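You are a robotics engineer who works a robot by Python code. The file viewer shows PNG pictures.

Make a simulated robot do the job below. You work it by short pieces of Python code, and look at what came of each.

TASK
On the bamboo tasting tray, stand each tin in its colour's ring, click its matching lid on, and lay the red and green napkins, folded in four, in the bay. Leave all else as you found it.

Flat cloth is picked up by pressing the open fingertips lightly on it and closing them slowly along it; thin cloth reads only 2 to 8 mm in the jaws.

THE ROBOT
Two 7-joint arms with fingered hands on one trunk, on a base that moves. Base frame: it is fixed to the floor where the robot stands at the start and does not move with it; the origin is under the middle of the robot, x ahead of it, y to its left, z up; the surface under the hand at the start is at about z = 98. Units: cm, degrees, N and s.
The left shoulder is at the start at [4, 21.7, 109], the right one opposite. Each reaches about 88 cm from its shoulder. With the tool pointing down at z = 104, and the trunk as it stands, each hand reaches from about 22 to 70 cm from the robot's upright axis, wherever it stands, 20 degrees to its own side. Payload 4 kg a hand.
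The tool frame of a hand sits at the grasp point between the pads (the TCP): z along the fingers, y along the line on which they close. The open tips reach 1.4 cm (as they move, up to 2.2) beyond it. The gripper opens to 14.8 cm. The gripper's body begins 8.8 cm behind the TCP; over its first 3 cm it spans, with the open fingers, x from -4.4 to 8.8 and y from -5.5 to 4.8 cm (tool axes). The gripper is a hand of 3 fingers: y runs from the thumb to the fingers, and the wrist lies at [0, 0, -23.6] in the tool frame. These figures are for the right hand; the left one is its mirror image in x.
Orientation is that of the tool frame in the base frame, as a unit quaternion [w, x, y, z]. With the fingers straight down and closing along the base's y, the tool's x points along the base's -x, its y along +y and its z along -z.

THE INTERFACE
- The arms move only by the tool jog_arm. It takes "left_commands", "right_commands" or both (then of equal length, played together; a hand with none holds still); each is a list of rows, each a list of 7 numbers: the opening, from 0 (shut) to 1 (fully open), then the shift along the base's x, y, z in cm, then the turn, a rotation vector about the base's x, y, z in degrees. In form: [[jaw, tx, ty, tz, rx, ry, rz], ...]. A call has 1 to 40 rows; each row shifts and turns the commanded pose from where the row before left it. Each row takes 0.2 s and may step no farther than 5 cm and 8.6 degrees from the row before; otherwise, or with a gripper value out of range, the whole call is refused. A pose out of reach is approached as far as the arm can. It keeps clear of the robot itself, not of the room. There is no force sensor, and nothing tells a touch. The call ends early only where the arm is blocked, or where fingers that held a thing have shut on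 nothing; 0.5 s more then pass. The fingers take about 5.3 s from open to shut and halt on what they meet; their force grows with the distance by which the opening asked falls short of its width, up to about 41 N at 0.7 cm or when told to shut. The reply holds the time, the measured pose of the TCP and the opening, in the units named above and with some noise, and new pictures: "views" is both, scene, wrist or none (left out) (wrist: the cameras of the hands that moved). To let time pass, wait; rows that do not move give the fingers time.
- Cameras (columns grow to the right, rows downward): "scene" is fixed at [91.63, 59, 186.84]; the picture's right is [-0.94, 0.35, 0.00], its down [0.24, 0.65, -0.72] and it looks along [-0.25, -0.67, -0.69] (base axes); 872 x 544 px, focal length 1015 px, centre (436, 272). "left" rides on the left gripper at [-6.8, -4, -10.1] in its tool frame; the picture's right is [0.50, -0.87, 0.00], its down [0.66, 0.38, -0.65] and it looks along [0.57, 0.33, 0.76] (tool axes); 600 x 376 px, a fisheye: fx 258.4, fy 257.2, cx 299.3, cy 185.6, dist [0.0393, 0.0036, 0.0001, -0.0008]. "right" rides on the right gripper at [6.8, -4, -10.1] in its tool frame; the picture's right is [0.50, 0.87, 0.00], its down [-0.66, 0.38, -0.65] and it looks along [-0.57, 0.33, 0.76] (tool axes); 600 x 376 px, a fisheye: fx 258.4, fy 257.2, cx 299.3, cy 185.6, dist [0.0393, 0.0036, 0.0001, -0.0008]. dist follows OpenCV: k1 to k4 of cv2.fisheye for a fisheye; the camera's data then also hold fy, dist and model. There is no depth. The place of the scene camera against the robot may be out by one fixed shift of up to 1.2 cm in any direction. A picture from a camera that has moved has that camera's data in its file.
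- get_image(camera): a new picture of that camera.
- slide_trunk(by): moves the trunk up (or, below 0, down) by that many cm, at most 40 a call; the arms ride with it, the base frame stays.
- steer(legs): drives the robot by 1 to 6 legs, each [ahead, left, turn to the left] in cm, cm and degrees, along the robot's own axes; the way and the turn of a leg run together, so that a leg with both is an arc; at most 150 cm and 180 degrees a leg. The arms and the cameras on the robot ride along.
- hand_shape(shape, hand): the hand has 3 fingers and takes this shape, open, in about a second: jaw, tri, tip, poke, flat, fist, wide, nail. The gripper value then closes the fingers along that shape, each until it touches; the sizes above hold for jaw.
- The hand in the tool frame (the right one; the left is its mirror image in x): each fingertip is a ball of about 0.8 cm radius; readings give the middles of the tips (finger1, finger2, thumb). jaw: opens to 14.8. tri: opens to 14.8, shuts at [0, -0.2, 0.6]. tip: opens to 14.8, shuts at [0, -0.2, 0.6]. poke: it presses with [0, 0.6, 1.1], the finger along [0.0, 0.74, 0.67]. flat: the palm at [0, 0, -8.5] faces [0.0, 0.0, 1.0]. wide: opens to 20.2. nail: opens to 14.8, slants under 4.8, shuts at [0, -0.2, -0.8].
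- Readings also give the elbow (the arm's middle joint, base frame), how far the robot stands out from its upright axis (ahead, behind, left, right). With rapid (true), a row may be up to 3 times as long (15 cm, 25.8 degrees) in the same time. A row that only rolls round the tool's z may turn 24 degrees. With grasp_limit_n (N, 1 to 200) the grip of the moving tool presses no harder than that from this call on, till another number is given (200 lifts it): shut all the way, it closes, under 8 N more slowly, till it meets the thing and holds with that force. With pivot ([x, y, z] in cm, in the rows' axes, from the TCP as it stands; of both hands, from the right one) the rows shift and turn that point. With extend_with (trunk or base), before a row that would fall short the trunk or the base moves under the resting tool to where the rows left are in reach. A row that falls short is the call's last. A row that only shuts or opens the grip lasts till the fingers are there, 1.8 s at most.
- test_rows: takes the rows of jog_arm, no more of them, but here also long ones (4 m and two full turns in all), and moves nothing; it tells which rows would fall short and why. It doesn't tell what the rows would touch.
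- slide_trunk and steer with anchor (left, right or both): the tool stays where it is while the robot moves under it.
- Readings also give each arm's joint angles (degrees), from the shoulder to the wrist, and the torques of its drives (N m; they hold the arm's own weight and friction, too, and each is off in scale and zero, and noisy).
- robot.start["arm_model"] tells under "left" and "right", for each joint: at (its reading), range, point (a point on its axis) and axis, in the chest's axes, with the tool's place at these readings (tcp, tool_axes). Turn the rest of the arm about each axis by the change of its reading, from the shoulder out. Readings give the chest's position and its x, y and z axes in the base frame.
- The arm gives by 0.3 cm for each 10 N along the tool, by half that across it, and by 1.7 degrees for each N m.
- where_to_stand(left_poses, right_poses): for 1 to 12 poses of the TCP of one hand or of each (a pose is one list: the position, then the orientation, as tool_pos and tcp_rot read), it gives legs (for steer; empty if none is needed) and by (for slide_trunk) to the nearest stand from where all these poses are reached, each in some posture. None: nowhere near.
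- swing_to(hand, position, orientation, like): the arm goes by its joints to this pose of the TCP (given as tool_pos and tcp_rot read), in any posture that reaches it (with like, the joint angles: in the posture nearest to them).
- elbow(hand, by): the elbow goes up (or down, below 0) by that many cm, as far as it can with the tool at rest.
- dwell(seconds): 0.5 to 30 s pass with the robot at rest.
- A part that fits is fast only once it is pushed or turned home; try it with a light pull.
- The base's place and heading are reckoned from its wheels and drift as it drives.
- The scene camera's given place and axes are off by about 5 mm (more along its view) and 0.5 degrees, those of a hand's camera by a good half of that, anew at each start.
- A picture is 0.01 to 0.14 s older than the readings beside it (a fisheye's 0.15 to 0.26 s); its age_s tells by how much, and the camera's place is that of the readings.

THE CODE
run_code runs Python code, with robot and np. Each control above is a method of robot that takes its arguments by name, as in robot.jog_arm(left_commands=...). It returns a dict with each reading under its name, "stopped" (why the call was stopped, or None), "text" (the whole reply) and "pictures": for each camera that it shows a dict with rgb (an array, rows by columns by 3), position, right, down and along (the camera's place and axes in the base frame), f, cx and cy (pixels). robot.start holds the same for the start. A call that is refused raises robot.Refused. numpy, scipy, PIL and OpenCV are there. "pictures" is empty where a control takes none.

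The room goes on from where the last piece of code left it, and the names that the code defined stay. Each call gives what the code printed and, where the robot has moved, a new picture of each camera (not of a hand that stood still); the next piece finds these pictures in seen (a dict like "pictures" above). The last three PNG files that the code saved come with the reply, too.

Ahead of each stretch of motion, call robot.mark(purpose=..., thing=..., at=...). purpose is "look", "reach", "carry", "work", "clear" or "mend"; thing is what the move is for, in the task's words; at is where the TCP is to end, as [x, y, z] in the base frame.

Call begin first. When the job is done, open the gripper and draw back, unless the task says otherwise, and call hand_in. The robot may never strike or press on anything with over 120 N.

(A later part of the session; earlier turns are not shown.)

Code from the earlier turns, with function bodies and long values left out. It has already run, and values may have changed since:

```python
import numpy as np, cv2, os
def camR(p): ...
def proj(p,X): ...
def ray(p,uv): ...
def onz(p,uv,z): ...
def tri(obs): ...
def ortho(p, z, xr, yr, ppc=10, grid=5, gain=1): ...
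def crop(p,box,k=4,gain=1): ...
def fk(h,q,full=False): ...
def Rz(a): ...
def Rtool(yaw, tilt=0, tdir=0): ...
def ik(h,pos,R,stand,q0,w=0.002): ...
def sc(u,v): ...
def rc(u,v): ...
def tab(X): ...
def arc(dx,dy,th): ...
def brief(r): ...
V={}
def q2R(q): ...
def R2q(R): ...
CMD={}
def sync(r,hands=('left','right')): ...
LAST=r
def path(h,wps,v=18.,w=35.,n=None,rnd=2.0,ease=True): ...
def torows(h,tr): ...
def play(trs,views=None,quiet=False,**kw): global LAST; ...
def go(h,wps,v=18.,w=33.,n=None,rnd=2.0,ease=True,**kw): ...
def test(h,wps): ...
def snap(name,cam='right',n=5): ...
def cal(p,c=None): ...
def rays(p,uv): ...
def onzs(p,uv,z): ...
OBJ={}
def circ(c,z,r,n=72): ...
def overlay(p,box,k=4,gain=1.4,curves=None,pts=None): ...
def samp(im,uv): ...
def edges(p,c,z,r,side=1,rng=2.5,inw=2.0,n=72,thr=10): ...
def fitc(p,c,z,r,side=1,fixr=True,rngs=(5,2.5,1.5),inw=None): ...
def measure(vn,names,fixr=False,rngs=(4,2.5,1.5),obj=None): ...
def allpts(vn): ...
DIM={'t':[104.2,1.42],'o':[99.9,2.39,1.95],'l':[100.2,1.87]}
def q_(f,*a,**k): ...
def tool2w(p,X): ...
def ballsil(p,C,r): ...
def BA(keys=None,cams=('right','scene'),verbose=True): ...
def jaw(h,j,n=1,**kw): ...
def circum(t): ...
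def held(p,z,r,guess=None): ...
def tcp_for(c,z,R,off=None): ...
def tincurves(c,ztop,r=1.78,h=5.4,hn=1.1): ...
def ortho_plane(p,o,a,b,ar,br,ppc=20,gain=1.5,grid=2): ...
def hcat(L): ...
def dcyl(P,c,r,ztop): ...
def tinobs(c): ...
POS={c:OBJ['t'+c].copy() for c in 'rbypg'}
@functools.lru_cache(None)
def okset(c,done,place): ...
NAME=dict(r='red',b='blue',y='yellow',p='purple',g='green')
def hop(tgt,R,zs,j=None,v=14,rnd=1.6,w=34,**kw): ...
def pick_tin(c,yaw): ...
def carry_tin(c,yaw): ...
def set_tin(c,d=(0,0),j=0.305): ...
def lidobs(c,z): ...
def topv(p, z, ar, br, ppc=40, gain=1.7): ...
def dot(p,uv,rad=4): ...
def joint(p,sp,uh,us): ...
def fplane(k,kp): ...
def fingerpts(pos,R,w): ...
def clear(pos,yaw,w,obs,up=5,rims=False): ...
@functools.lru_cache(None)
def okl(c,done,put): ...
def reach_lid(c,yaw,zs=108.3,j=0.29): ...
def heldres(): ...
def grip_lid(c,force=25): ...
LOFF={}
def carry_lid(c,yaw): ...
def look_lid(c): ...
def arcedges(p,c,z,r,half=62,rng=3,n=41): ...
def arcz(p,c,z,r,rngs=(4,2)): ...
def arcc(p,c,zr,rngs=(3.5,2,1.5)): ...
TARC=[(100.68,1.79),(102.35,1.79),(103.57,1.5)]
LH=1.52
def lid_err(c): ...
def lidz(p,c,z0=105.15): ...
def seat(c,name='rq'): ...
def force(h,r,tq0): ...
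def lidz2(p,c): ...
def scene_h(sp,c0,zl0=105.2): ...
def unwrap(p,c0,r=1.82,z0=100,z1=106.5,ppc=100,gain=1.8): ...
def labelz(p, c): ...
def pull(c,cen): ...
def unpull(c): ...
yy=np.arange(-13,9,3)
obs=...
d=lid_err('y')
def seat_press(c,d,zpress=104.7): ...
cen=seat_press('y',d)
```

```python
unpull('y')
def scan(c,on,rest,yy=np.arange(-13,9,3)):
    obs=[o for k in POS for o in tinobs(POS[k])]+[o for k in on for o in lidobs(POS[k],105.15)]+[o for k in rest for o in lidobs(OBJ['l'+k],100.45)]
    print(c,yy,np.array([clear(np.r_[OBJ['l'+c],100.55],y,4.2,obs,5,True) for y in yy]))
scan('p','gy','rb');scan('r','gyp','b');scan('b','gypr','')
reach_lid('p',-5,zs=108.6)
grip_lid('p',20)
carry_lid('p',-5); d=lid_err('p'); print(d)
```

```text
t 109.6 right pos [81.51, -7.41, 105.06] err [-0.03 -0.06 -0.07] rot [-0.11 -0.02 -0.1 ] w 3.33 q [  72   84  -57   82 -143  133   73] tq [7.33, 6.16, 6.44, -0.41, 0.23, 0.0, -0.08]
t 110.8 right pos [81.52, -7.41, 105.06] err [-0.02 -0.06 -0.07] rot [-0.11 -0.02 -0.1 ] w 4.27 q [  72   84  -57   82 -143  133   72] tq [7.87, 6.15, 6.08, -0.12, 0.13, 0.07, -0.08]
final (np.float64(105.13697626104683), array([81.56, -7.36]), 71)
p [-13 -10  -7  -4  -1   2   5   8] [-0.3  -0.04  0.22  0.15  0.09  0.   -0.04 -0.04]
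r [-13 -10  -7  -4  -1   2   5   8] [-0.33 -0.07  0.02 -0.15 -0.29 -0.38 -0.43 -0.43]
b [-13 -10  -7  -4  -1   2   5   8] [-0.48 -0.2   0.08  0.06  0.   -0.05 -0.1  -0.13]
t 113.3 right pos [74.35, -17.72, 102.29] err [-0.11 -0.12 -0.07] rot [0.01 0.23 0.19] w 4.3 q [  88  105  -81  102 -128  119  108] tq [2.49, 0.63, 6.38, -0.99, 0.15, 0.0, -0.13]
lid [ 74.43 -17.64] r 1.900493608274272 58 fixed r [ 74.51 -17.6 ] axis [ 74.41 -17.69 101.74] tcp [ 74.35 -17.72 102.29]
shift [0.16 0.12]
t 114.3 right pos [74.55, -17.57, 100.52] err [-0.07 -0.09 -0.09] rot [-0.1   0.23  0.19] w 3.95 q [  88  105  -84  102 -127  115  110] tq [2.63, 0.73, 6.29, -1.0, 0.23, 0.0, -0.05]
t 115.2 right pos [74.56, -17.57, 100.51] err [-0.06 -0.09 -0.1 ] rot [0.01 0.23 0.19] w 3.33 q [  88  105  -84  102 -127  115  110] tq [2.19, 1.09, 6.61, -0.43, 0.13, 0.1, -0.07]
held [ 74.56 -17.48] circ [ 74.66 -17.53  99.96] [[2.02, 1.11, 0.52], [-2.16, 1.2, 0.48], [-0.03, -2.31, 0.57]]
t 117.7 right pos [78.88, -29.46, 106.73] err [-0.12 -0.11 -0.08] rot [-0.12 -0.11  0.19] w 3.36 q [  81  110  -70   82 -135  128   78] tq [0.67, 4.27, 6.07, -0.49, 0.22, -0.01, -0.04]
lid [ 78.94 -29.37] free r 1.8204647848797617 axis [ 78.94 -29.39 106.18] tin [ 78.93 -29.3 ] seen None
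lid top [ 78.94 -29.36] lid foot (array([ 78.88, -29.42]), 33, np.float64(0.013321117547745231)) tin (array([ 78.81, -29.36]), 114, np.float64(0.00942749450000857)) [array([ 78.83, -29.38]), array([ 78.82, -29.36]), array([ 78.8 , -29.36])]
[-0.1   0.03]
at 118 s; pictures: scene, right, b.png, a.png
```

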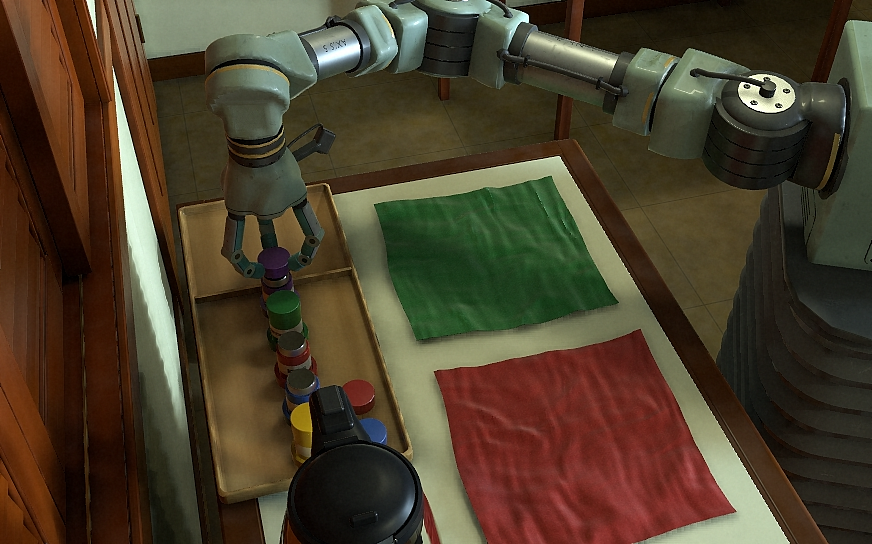

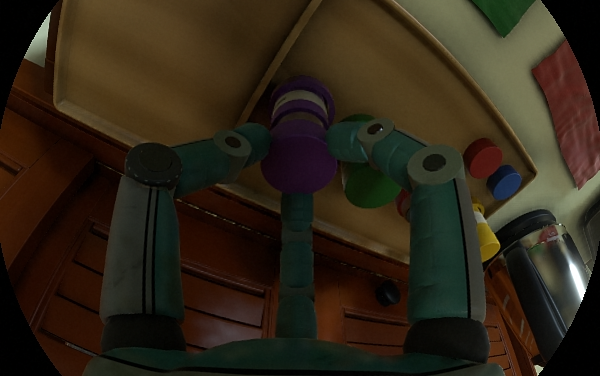

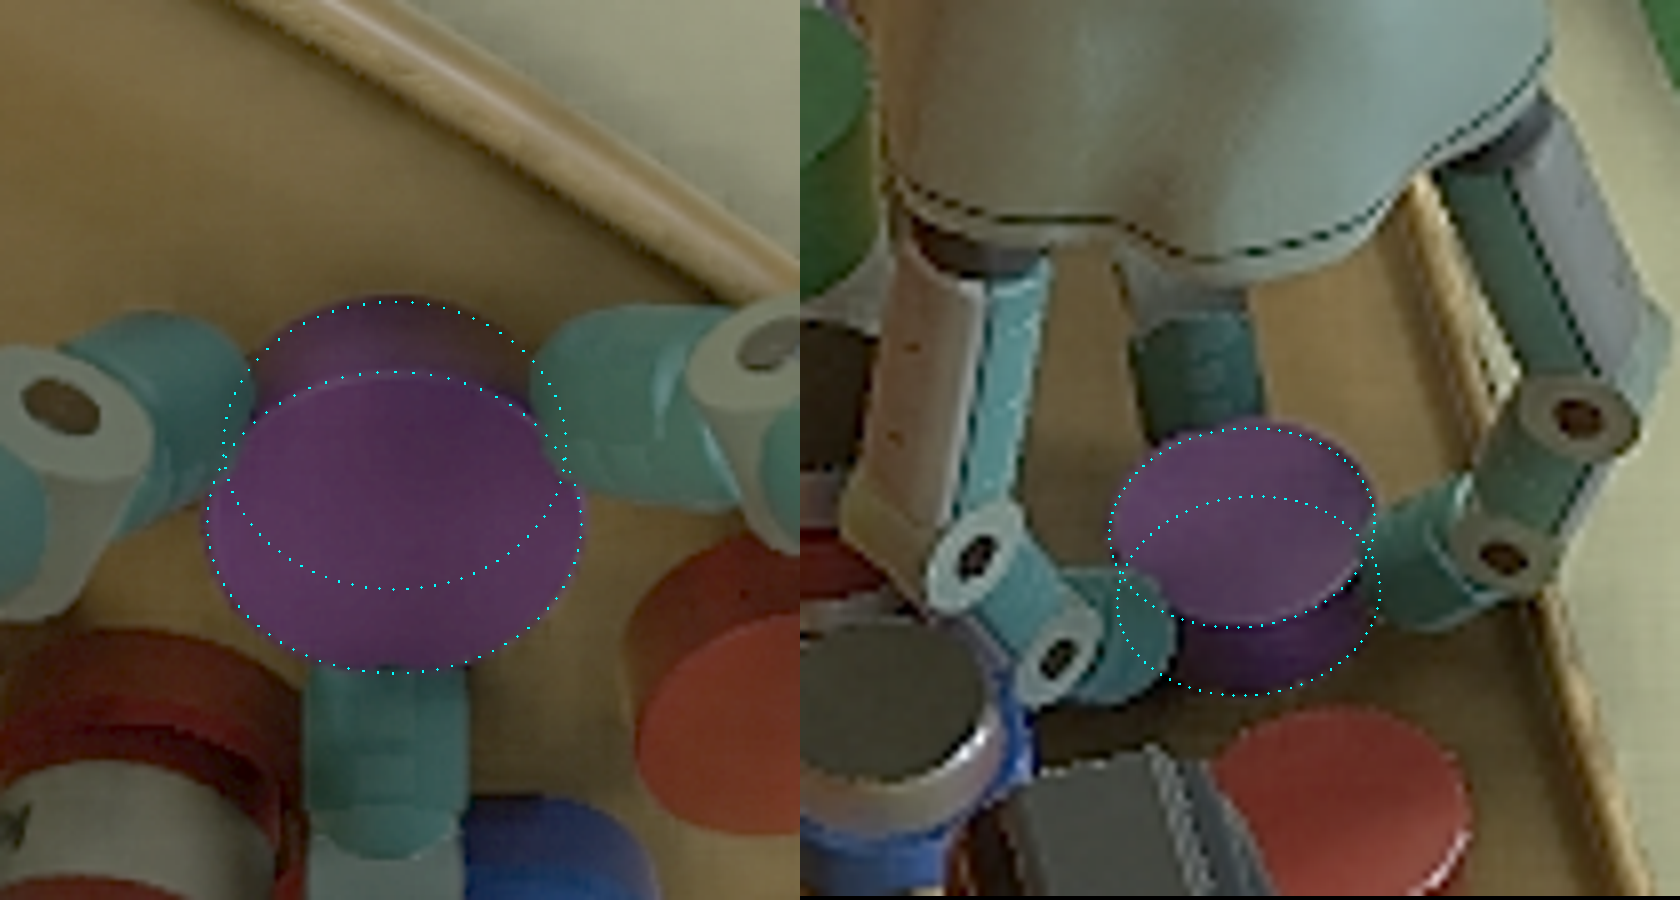

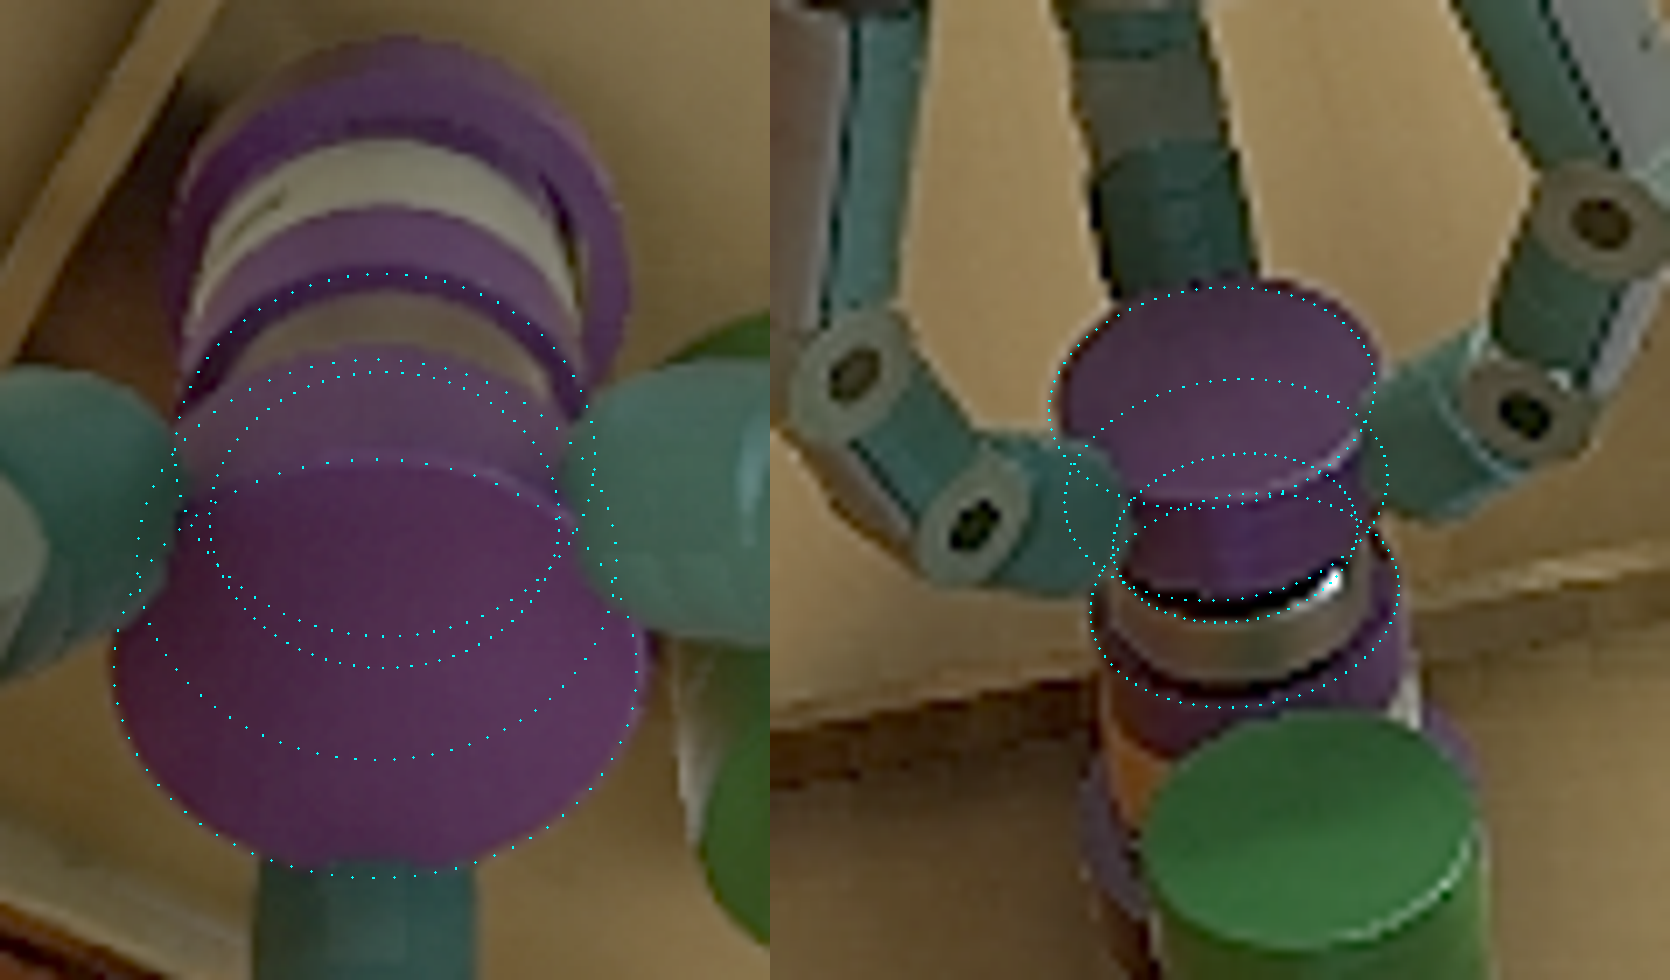

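```python
cen=seat_press('p',d)
pull('p',cen)
```

```text
t 118.9 right pos [78.77, -29.43, 105.56] err [-0.13 -0.1   0.41] rot [ 0.21 -0.47  0.19] w 3.43 q [  83  110  -73   82 -133  125   80] tq [-0.91, 2.15, 2.93, -0.35, 0.11, 0.06, -0.09]
t 119.9 right pos [78.79, -29.45, 105.1] err [-0.11 -0.12 -0.05] rot [-0.12 -0.22  0.19] w 4.03 q [  84  110  -74   82 -133  124   81] tq [-0.19, 3.22, 6.26, -0.69, 0.1, 0.16, -0.1]
seated at 105.44998223313588 [ 78.92 -29.34] 22
t 120.9 right pos [78.96, -29.33, 106.99] err [-0.08 -0.11 -0.11] rot [-0.12 -0.11  0.19] w 4.09 q [  80  109  -68   81 -134  128   78] tq [-0.04, 3.85, 6.2, -0.86, 0.1, 0.1, -0.12]
before (np.float64(105.29988851636388), array([ 78.85, -29.23]), 58) (np.float64(105.4), array([ 78.85, -29.23]), 40)
t 123.1 right pos [78.96, -29.34, 106.98] err [-0.08 -0.12 -0.12] rot [-0.12 -0.11  0.19] w 0.0 q [  80  109  -68   81 -134  128   78] tq [0.16, 3.98, 6.19, -0.51, 0.13, 0.07, -0.09]
t 124.5 right pos [79.02, -29.38, 106.25] err [-0.14 -0.16  1.55] rot [-0.05 -1.14  0.07] w 0.0 q [  83  109  -72   81 -135  126   79] tq [-4.61, -2.31, -4.56, 0.76, 1.92, 1.52, -0.03]
force 37.82568155991607
pressed (np.float64(105.15), array([ 78.76, -29.18]), 41)
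t 125.8 right pos [78.96, -29.29, 106.94] err [-0.08 -0.07 -0.06] rot [-0.12 -0.22  0.19] w 0.0 q [  81  109  -69   81 -135  128   78] tq [-0.08, 3.35, 5.95, -0.92, 0.19, -0.02, -0.15]
t 127.2 right pos [78.99, -29.3, 106.91] err [-0.05 -0.08 -0.09] rot [-0.12 -0.22  0.19] w 4.48 q [  81  109  -69   81 -135  128   78] tq [0.39, 3.78, 6.03, -0.56, 0.13, 0.05, -0.1]
after 105.14074996024753 [ 78.77 -29.16] 65 (np.float64(105.23), array([ 78.77, -29.16]), 39)
t 128.3 right pos [78.78, -29.16, 105.11] err [-0.04 -0.08 -0.04] rot [-0.12 -0.11  0.19] w 4.3 q [  84  110  -74   83 -133  125   81] tq [0.53, 2.33, 6.1, -0.67, 0.19, -0.02, -0.05]
t 129.4 right pos [78.8, -29.15, 105.08] err [-0.02 -0.07 -0.07] rot [-0.12 -0.11  0.19] w 3.5 q [  84  110  -74   83 -133  125   81] tq [0.54, 3.32, 6.32, -0.34, 0.1, 0.11, -0.07]
t 130.3 right pos [78.79, -29.17, 105.66] err [-0.03 -0.09 -0.09] rot [-0.12 -0.22  0.19] w 3.5 q [  82  110  -72   83 -133  126   80] tq [-0.12, 2.61, 6.36, -0.93, 0.17, 0.14, -0.11]
at 130 s; pictures: scene, right, b.png, a.png
```

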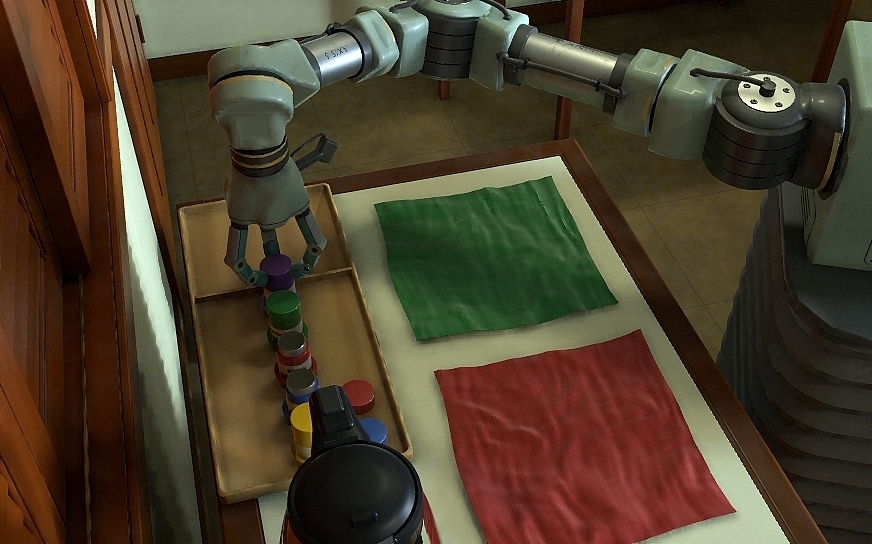

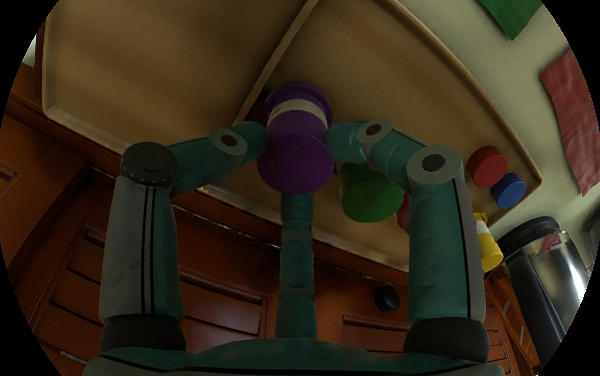

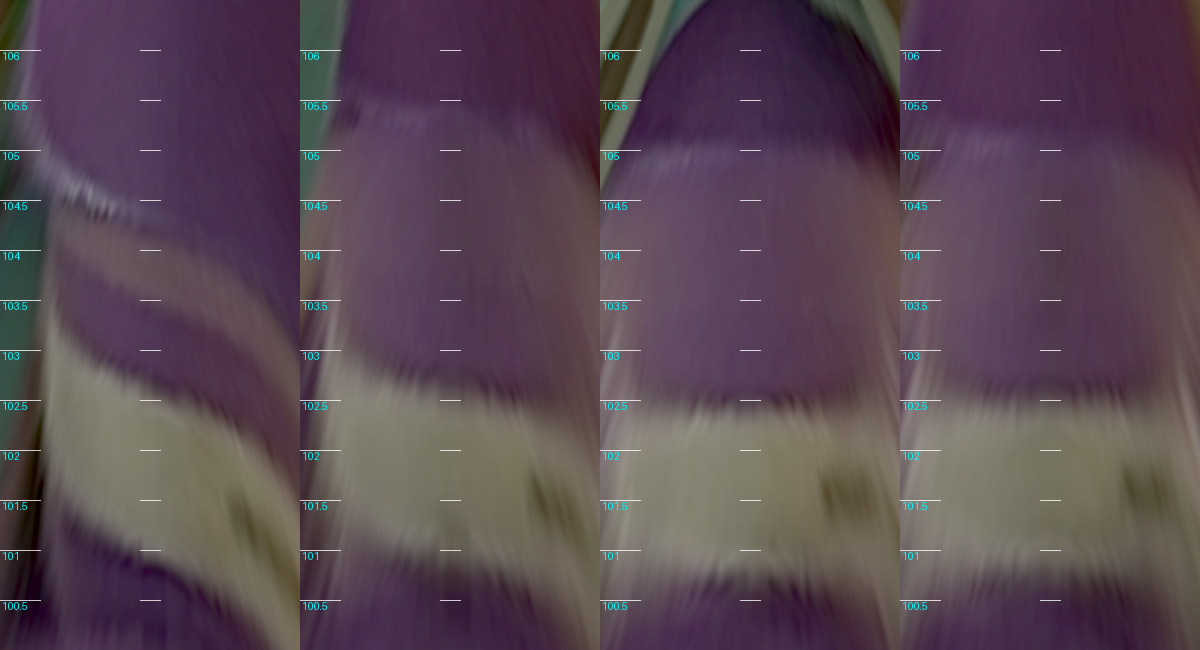

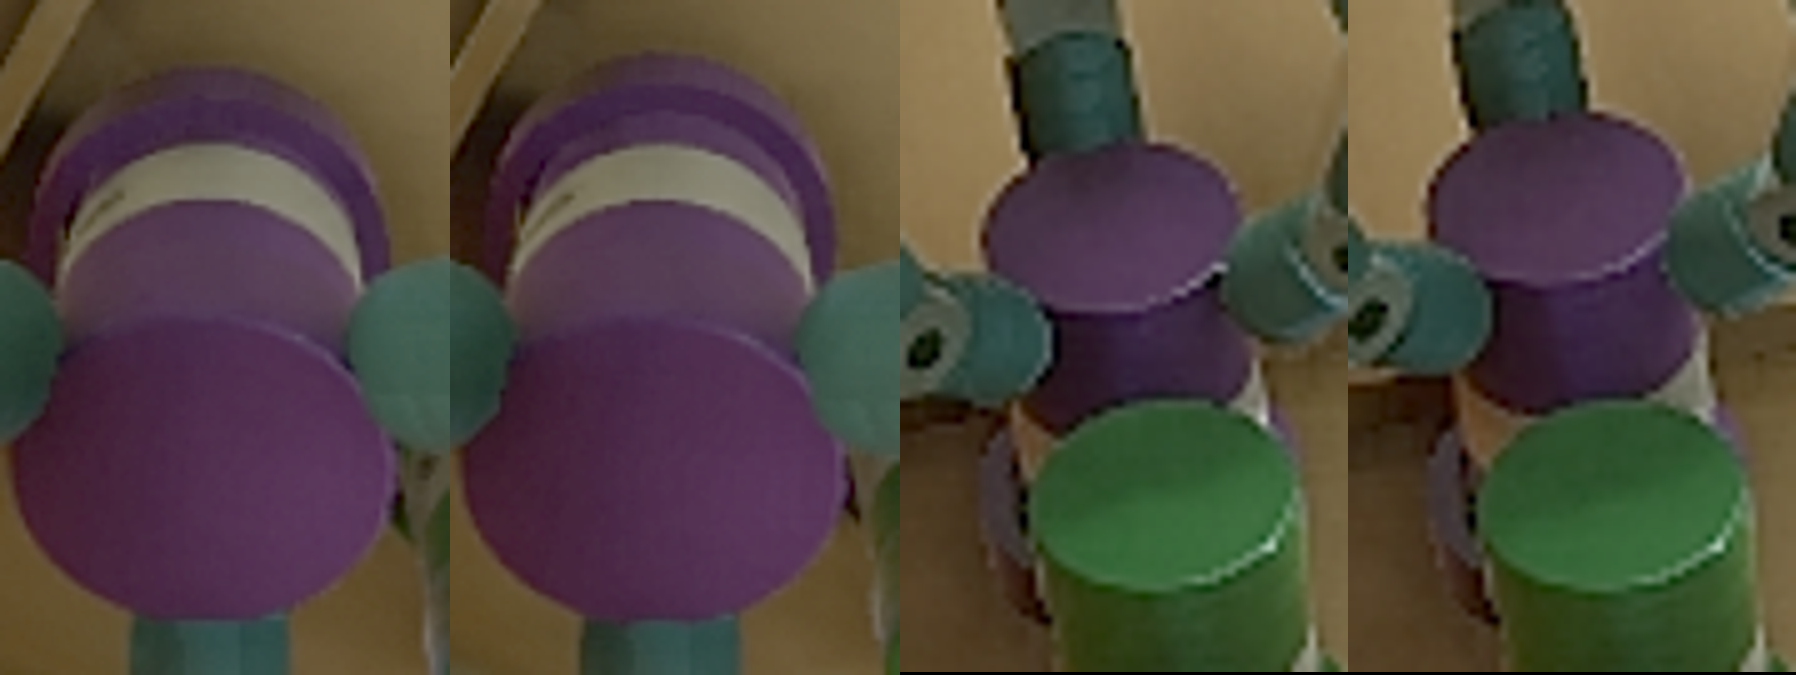

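```python
unpull('p')
def lid_err(c):
    g=V['rn'+c];p=V['ro'+c]; zl=DIM['l'][0]+0.03+p['tp'][2]-g['tp'][2]
    h=fitc(p,(p['tp']+p['tR']@LOFF[c])[:2],zl,DIM['l'][1],rngs=(3,2,1.5))[0]
    b=arcc(p,h,[(zl-LH,1.87)],rngs=(2.5,1.5)); t=arcc(p,POS[c],TARC)
    print('lid top',h,'lid foot',b,'tin',t); return t[0]-(0.2*h+0.8*b[0])
reach_lid('r',-7,zs=108.6)
grip_lid('r',20)
carry_lid('r',28); d=lid_err('r'); print(d)
```

```text
t 131.1 right pos [78.8, -29.18, 105.04] err [-0.02 -0.1  -0.09] rot [-0.12 -0.22  0.19] w 3.5 q [  83  110  -74   83 -133  124   81] tq [0.55, 2.81, 6.2, -0.74, 0.19, 0.01, -0.1]
t 132.1 right pos [78.8, -29.18, 105.05] err [-0.02 -0.1  -0.08] rot [-0.12 -0.11  0.19] w 4.06 q [  83  110  -74   83 -133  124   81] tq [0.24, 2.79, 6.26, -0.46, 0.12, 0.09, -0.07]
final (np.float64(105.13915234445875), array([ 78.76, -29.23]), 37)
t 135.1 right pos [75.04, -12.22, 102.36] err [-0.09 -0.1   0.  ] rot [-0.1   0.24 -0.11] w 4.38 q [  80   98  -74  101 -127  118  117] tq [3.94, 4.25, 6.18, -0.95, 0.24, 0.0, -0.07]
lid [ 75.06 -12.15] r 1.8146904487800646 67 fixed r [ 75.04 -12.16] axis [ 75.06 -12.19 101.81] tcp [ 75.04 -12.22 102.36]
shift [-0.    0.06]
t 136.3 right pos [75.03, -12.18, 100.55] err [-0.1  -0.12 -0.06] rot [-0.1   0.24  0.  ] w 3.92 q [  79   98  -77  101 -125  113  120] tq [3.8, 3.84, 6.25, -0.89, 0.26, 0.02, -0.09]
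t 137.3 right pos [75.06, -12.18, 100.52] err [-0.07 -0.12 -0.09] rot [-0.1   0.24 -0.11] w 3.25 q [  79   98  -77  101 -125  113  120] tq [4.45, 3.88, 6.75, -0.6, 0.14, 0.12, -0.09]
held [ 75.17 -12.05] circ [ 75.15 -12.05  99.97] [[2.05, 1.12, 0.58], [-2.15, 1.23, 0.62], [0.07, -2.19, 0.52]]
t 140.1 right pos [80.17, -18.61, 106.75] err [-0.07 -0.08 -0.06] rot [-0.08 -0.14 -0.12] w 3.33 q [  77   99  -64   85 -137  130   58] tq [4.24, 5.62, 6.04, -0.43, 0.18, 0.0, -0.07]
lid [ 80.2  -18.46] free r 1.8472643577210444 axis [ 80.13 -18.44 106.2 ] tin [ 80.21 -18.41] seen None
lid top [ 80.2  -18.46] lid foot (array([ 80.19, -18.52]), 29, np.float64(0.02143662617063491)) tin (array([ 80.17, -18.46]), 111, np.float64(0.008040725611703436))
[-0.02  0.05]
at 140 s; pictures: scene, right, b.png, a.png
```

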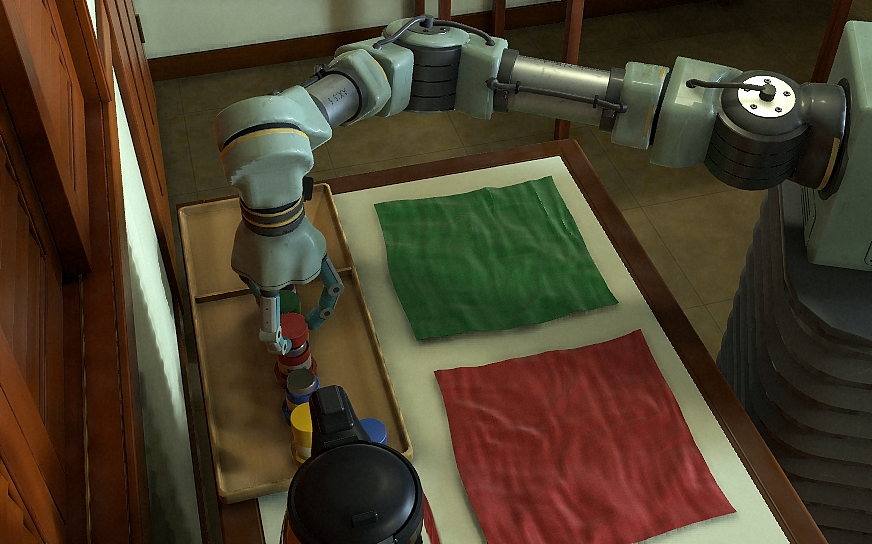

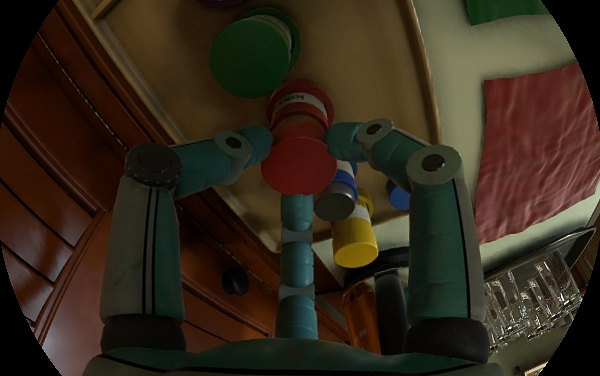

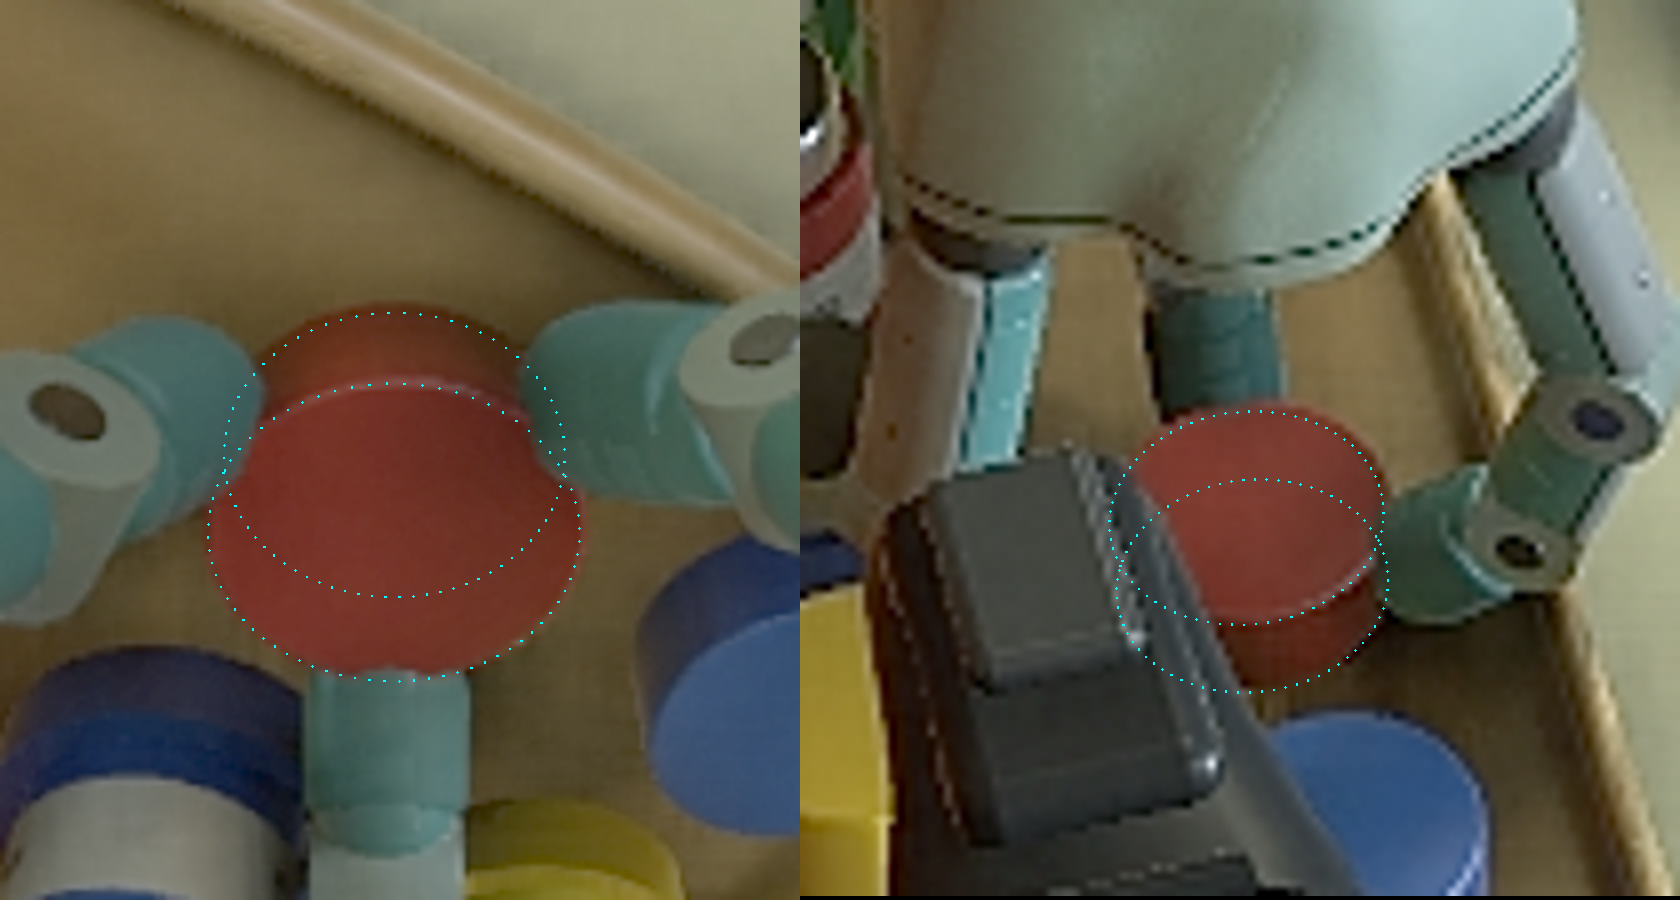

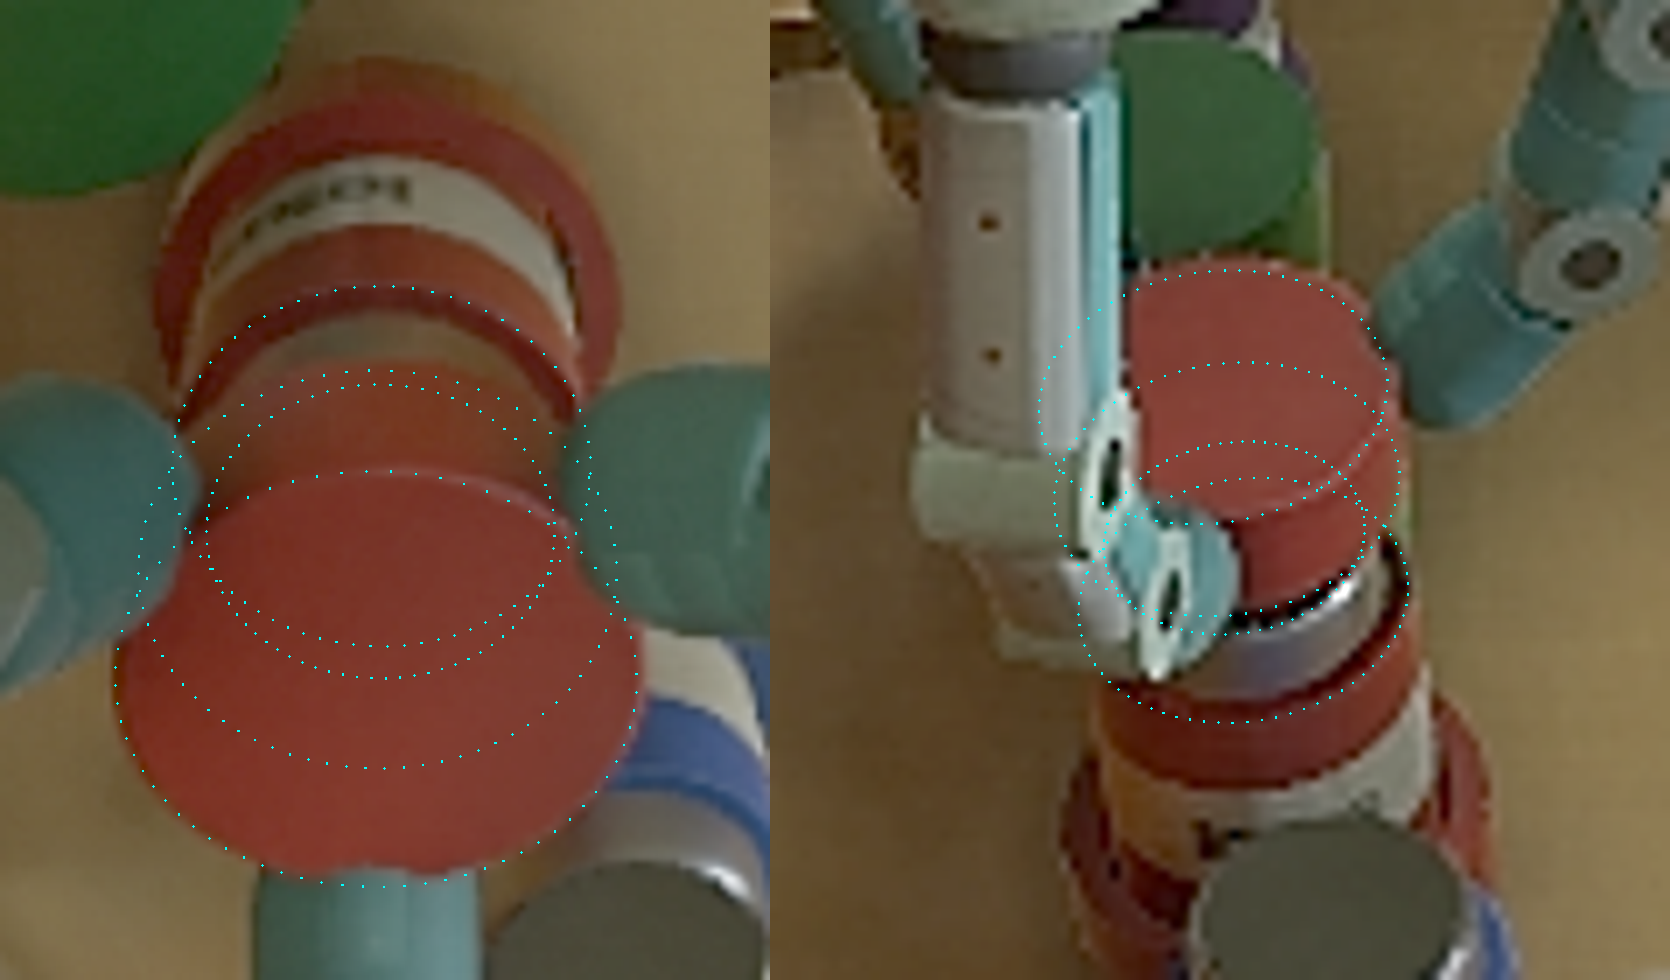

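```python
def aim(c):
    d=lid_err(c); a=np.array(V['ro'+c]['along'][:2]); return d+0.04*a/np.linalg.norm(a)
def seat_press(c,zpress=104.7):
    d=aim(c); p0=CMD['right'][0]; x,y=p0[0]+d[0],p0[1]+d[1]
    robot.mark(purpose='carry',thing=NAME[c]+' lid',at=[x,y,105.15])
    go('right',[((x,y,106.33),)],n=2)
    snap('ro'+c); d=aim(c); print('second',d)
    if np.linalg.norm(d)>0.05: x+=0.8*d[0];y+=0.8*d[1]
    r=go('right',[((x,y,106.25),),((x,y,105.2),)],v=2.5,rnd=0.05)
    assert r['right_tool_pos'][2]<105.4,'caught'
    jaw('right',0.28,1)
    p=snap('rq'+c); z0,t,n=lidz(p,c); print('seated at',z0,t,n); POS[c]=t
    assert z0<105.42 and n>35
    e=p['tp'][:2]-np.array([x,y]); x,y=t-e
    robot.mark(purpose='work',thing=NAME[c]+' lid',at=[x,y,106.3])
    go('right',[((x,y,107.1),)],v=7)
    p=snap('rt'+c); tq=np.array(LAST['right_joint torques']); z1=lidz(p,c); print('before',z1,lidz2(p,c))
    jaw('right',0.0,1,grasp_limit_n=200); tq=(tq+np.array(LAST['right_joint torques']))/2
    go('right',[((x,y,106.5),),((x+0.1,y,zpress),)],v=3,rnd=0.1); print('force',force('right',LAST,tq)[0])
    p=snap('rx'+c); print('pressed',lidz2(p,c))
    go('right',[((x,y,107.0),)],v=6)
    jaw('right',0.275,1)
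    p=snap('ry'+c); z2,t,n=lidz(p,c); print('after',z2,t,n,lidz2(p,c)); POS[c]=t
    hcat([unwrap(V[k+c],t) for k in ('rq','rt','rx','ry')]).save('b.png')
    return t-(p['tp'][:2]-np.array([x,y]))
cen=seat_press('r')
pull('r',cen)
```

```text
lid top [ 80.2  -18.46] lid foot (array([ 80.19, -18.52]), 29, np.float64(0.02143662617063491)) tin (array([ 80.17, -18.46]), 111, np.float64(0.008040725611703436))
t 140.8 right pos [80.19, -18.54, 106.26] err [-0.05 -0.09 -0.07] rot [-0.08 -0.14 -0.12] w 3.33 q [  77   99  -65   85 -136  129   59] tq [4.15, 5.55, 6.13, -0.29, 0.23, -0.06, -0.03]
lid top [ 80.19 -18.39] lid foot (array([ 80.13, -18.49]), 14, np.float64(0.023876096603501207)) tin (array([ 80.17, -18.47]), 109, np.float64(0.010445754389744044))
second [0.05 0.03]
t 141.7 right pos [80.16, -18.53, 105.22] err [-0.12 -0.11  0.02] rot [ 0.06 -0.22 -0.12] w 3.33 q [  78   99  -67   86 -133  125   62] tq [3.58, 5.48, 5.63, -0.39, 0.19, 0.05, -0.07]
t 143.1 right pos [80.14, -18.56, 105.15] err [-0.14 -0.14 -0.05] rot [-0.08 -0.14 -0.12] w 4.17 q [  78   99  -67   86 -133  125   62] tq [3.69, 4.9, 6.33, -0.77, 0.11, 0.04, -0.11]
seated at 105.24811996903033 [ 80.19 -18.47] 69
t 144.0 right pos [80.23, -18.39, 107.07] err [-0.1  -0.05 -0.03] rot [ 0.06 -0.22 -0.12] w 4.2 q [  76   98  -62   85 -137  131   58] tq [3.28, 4.95, 6.39, -0.66, 0.04, 0.15, -0.16]
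before (np.float64(105.37282008739362), array([ 80.27, -18.35]), 70) (np.float64(105.22), array([ 80.27, -18.35]), 41)
t 146.0 right pos [80.23, -18.42, 107.06] err [-0.1  -0.08 -0.04] rot [ 0.06 -0.22 -0.12] w 0.0 q [  76   98  -62   85 -137  131   58] tq [3.76, 5.46, 6.05, -0.6, 0.11, 0.05, -0.1]
t 147.4 right pos [80.14, -18.44, 106.31] err [-0.29 -0.1   1.61] rot [ 0.39 -1.08 -0.34] w 0.0 q [  76   99  -65   85 -134  126   61] tq [-4.7, -1.11, -5.11, -0.19, 1.23, 0.8, -0.05]
force 38.08191103784133
pressed (np.float64(105.24), array([ 80.18, -18.48]), 35)
t 148.8 right pos [80.24, -18.44, 106.99] err [-0.09 -0.1  -0.01] rot [ 0.06 -0.22 -0.12] w 0.0 q [  75   98  -61   85 -137  130   58] tq [3.27, 5.23, 6.29, -0.87, 0.07, 0.16, -0.12]
t 150.4 right pos [80.23, -18.44, 106.99] err [-0.1  -0.1  -0.01] rot [-0.08 -0.14 -0.12] w 4.34 q [  75   98  -61   85 -137  130   58] tq [3.71, 5.71, 6.17, -0.52, 0.13, 0.07, -0.09]
after 105.15681580231202 [ 80.18 -18.46] 68 (np.float64(105.26), array([ 80.18, -18.46]), 39)
t 151.5 right pos [80.19, -18.43, 105.12] err [-0.09 -0.07 -0.03] rot [-0.08 -0.14 -0.12] w 4.2 q [  76   99  -66   86 -132  124   62] tq [4.12, 6.12, 5.97, -0.4, 0.22, -0.02, -0.06]
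t 152.7 right pos [80.19, -18.42, 105.1] err [-0.09 -0.06 -0.05] rot [ 0.06 -0.22 -0.12] w 3.43 q [  76   99  -66   86 -132  124   62] tq [4.05, 6.35, 6.3, -0.46, 0.08, 0.08, -0.1]
t 153.5 right pos [80.25, -18.45, 105.67] err [-0.03 -0.09 -0.08] rot [ 0.06 -0.22 -0.12] w 3.43 q [  75   99  -64   85 -133  126   61] tq [3.39, 6.31, 6.42, -0.57, 0.07, 0.12, -0.04]
at 154 s; pictures: scene, right, b.png, a.png
```

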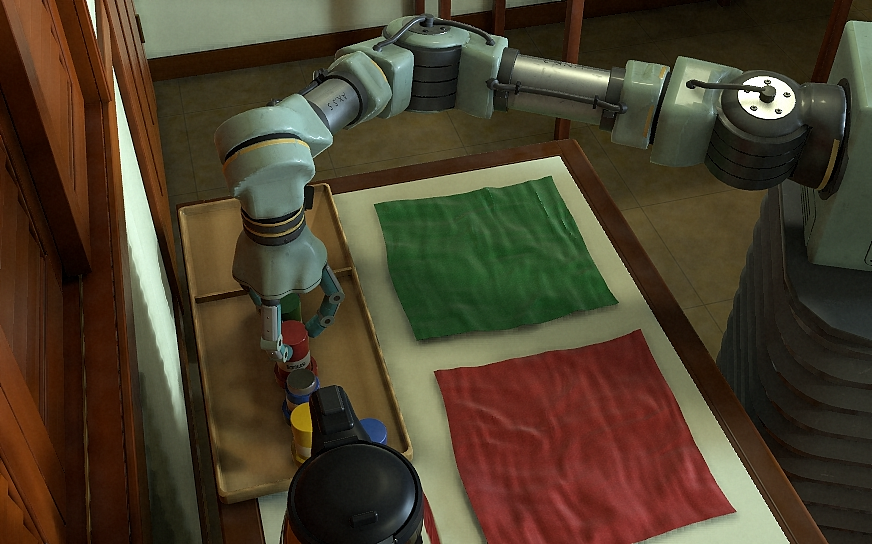

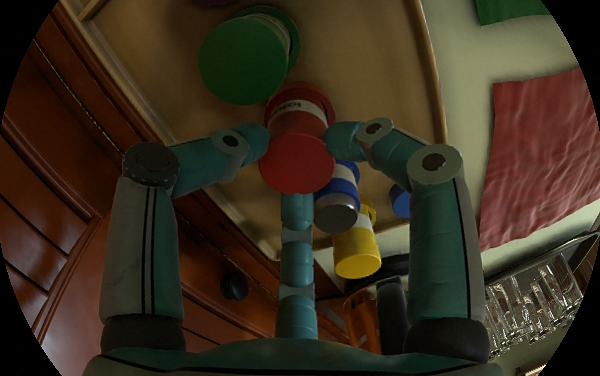

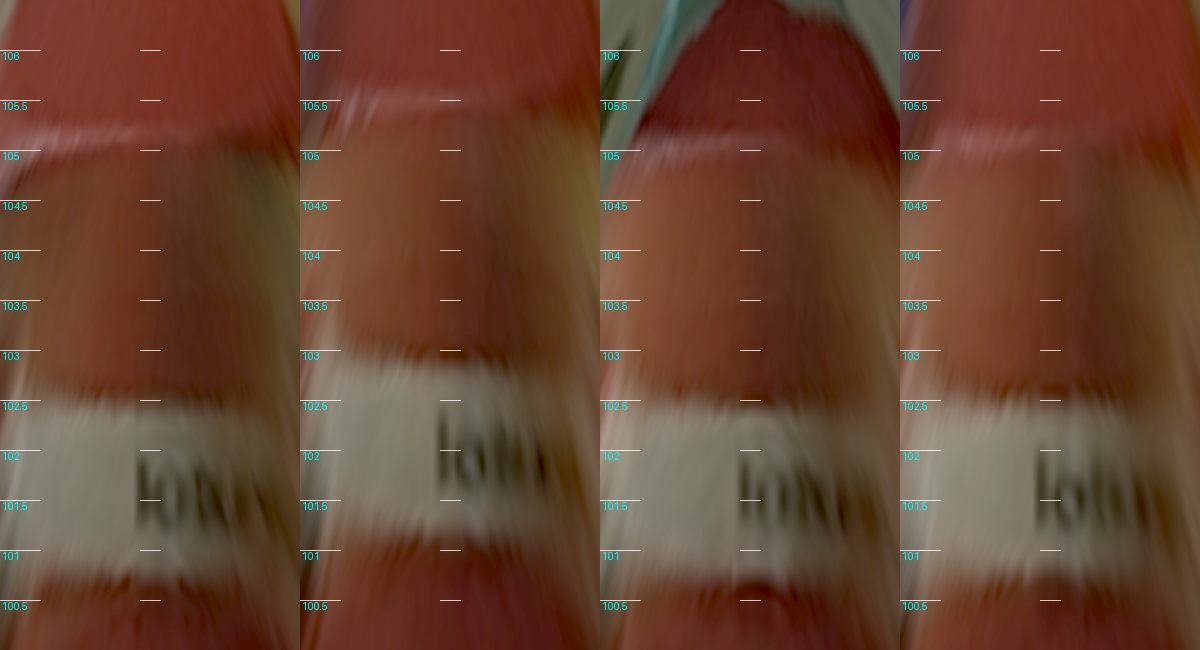

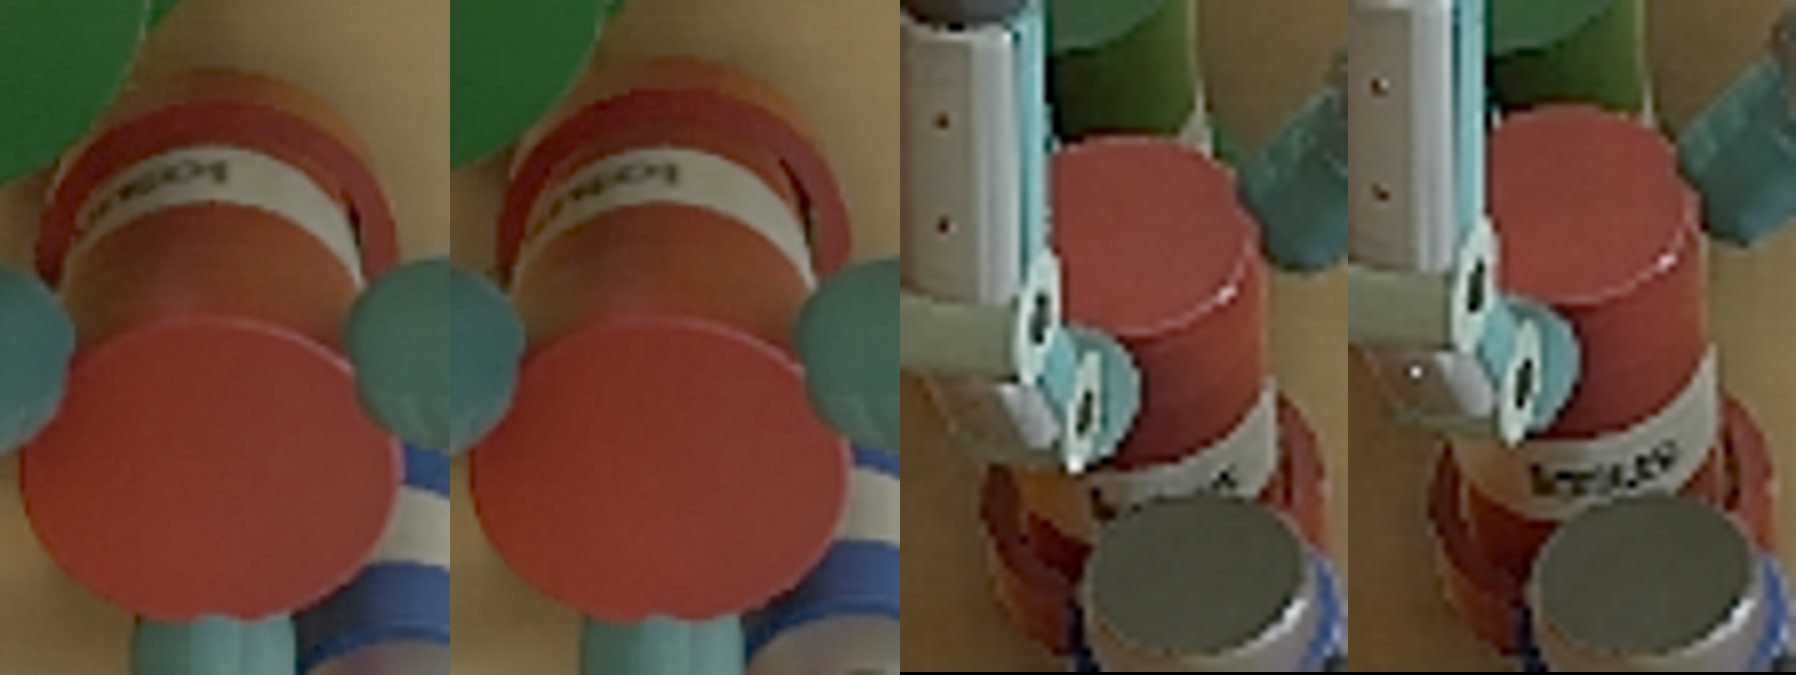

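```python
unpull('r')
reach_lid('b',-6,zs=108.6)
grip_lid('b',20)
carry_lid('b',23); d=aim('b'); print(d)
```

```text
t 154.3 right pos [80.24, -18.43, 105.14] err [-0.04 -0.07  0.01] rot [ 0.06 -0.22 -0.12] w 3.43 q [  75   99  -66   86 -132  124   62] tq [4.03, 6.57, 5.98, -0.84, 0.08, -0.03, -0.05]
t 155.3 right pos [80.2, -18.44, 105.07] err [-0.08 -0.08 -0.06] rot [ 0.06 -0.22 -0.12] w 3.99 q [  75   99  -66   86 -132  124   62] tq [3.89, 6.21, 6.21, -0.51, 0.14, 0.09, -0.06]
final (np.float64(105.13990803587647), array([ 80.27, -18.46]), 65)
t 157.9 right pos [75.64, -6.77, 102.34] err [-0.09 -0.12 -0.02] rot [-0.23 -0.1   0.16] w 4.27 q [  66   90  -59   99 -130  121  120] tq [6.06, 8.49, 6.29, -0.55, 0.24, 0.01, -0.08]
lid [75.63 -6.71] r 1.8086691822660552 69 fixed r [75.58 -6.73] axis [ 75.72  -6.7  101.79] tcp [ 75.64  -6.77 102.34]
shift [-0.06  0.04]
t 159.1 right pos [75.54, -6.73, 100.61] err [-0.13 -0.12  0.  ] rot [-0.23 -0.1   0.16] w 3.85 q [  64   90  -60   99 -128  116  123] tq [6.0, 8.31, 6.25, -0.86, 0.26, 0.0, -0.13]
t 160.2 right pos [75.57, -6.72, 100.58] err [-0.1  -0.11 -0.03] rot [-0.23 -0.1   0.16] w 3.36 q [  64   90  -60   99 -128  115  123] tq [6.19, 8.76, 6.54, -0.38, 0.12, 0.11, -0.07]
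held [75.56 -6.61] circ [ 75.44  -6.69 100.03] [[2.17, 1.22, 0.53], [-1.99, 1.07, 0.5], [0.0, -2.35, 0.5]]
t 162.6 right pos [80.83, -13.1, 106.77] err [-0.08 -0.12 -0.04] rot [ 0.   -0.   -0.04] w 3.36 q [  70   92  -54   84 -141  134   66] tq [5.4, 7.91, 5.98, -0.28, 0.23, -0.02, -0.05]
lid [ 80.75 -13.03] free r 1.8443809474396933 axis [ 80.69 -13.05 106.22] tin [ 80.79 -12.94] seen None
lid top [ 80.74 -13.03] lid foot (array([ 80.73, -13.1 ]), 24, np.float64(0.01435944811360823)) tin (array([ 80.79, -13.01]), 113, np.float64(0.008334052835089922))
[0.08 0.11]
at 163 s; pictures: scene, right, b.png, a.png
```

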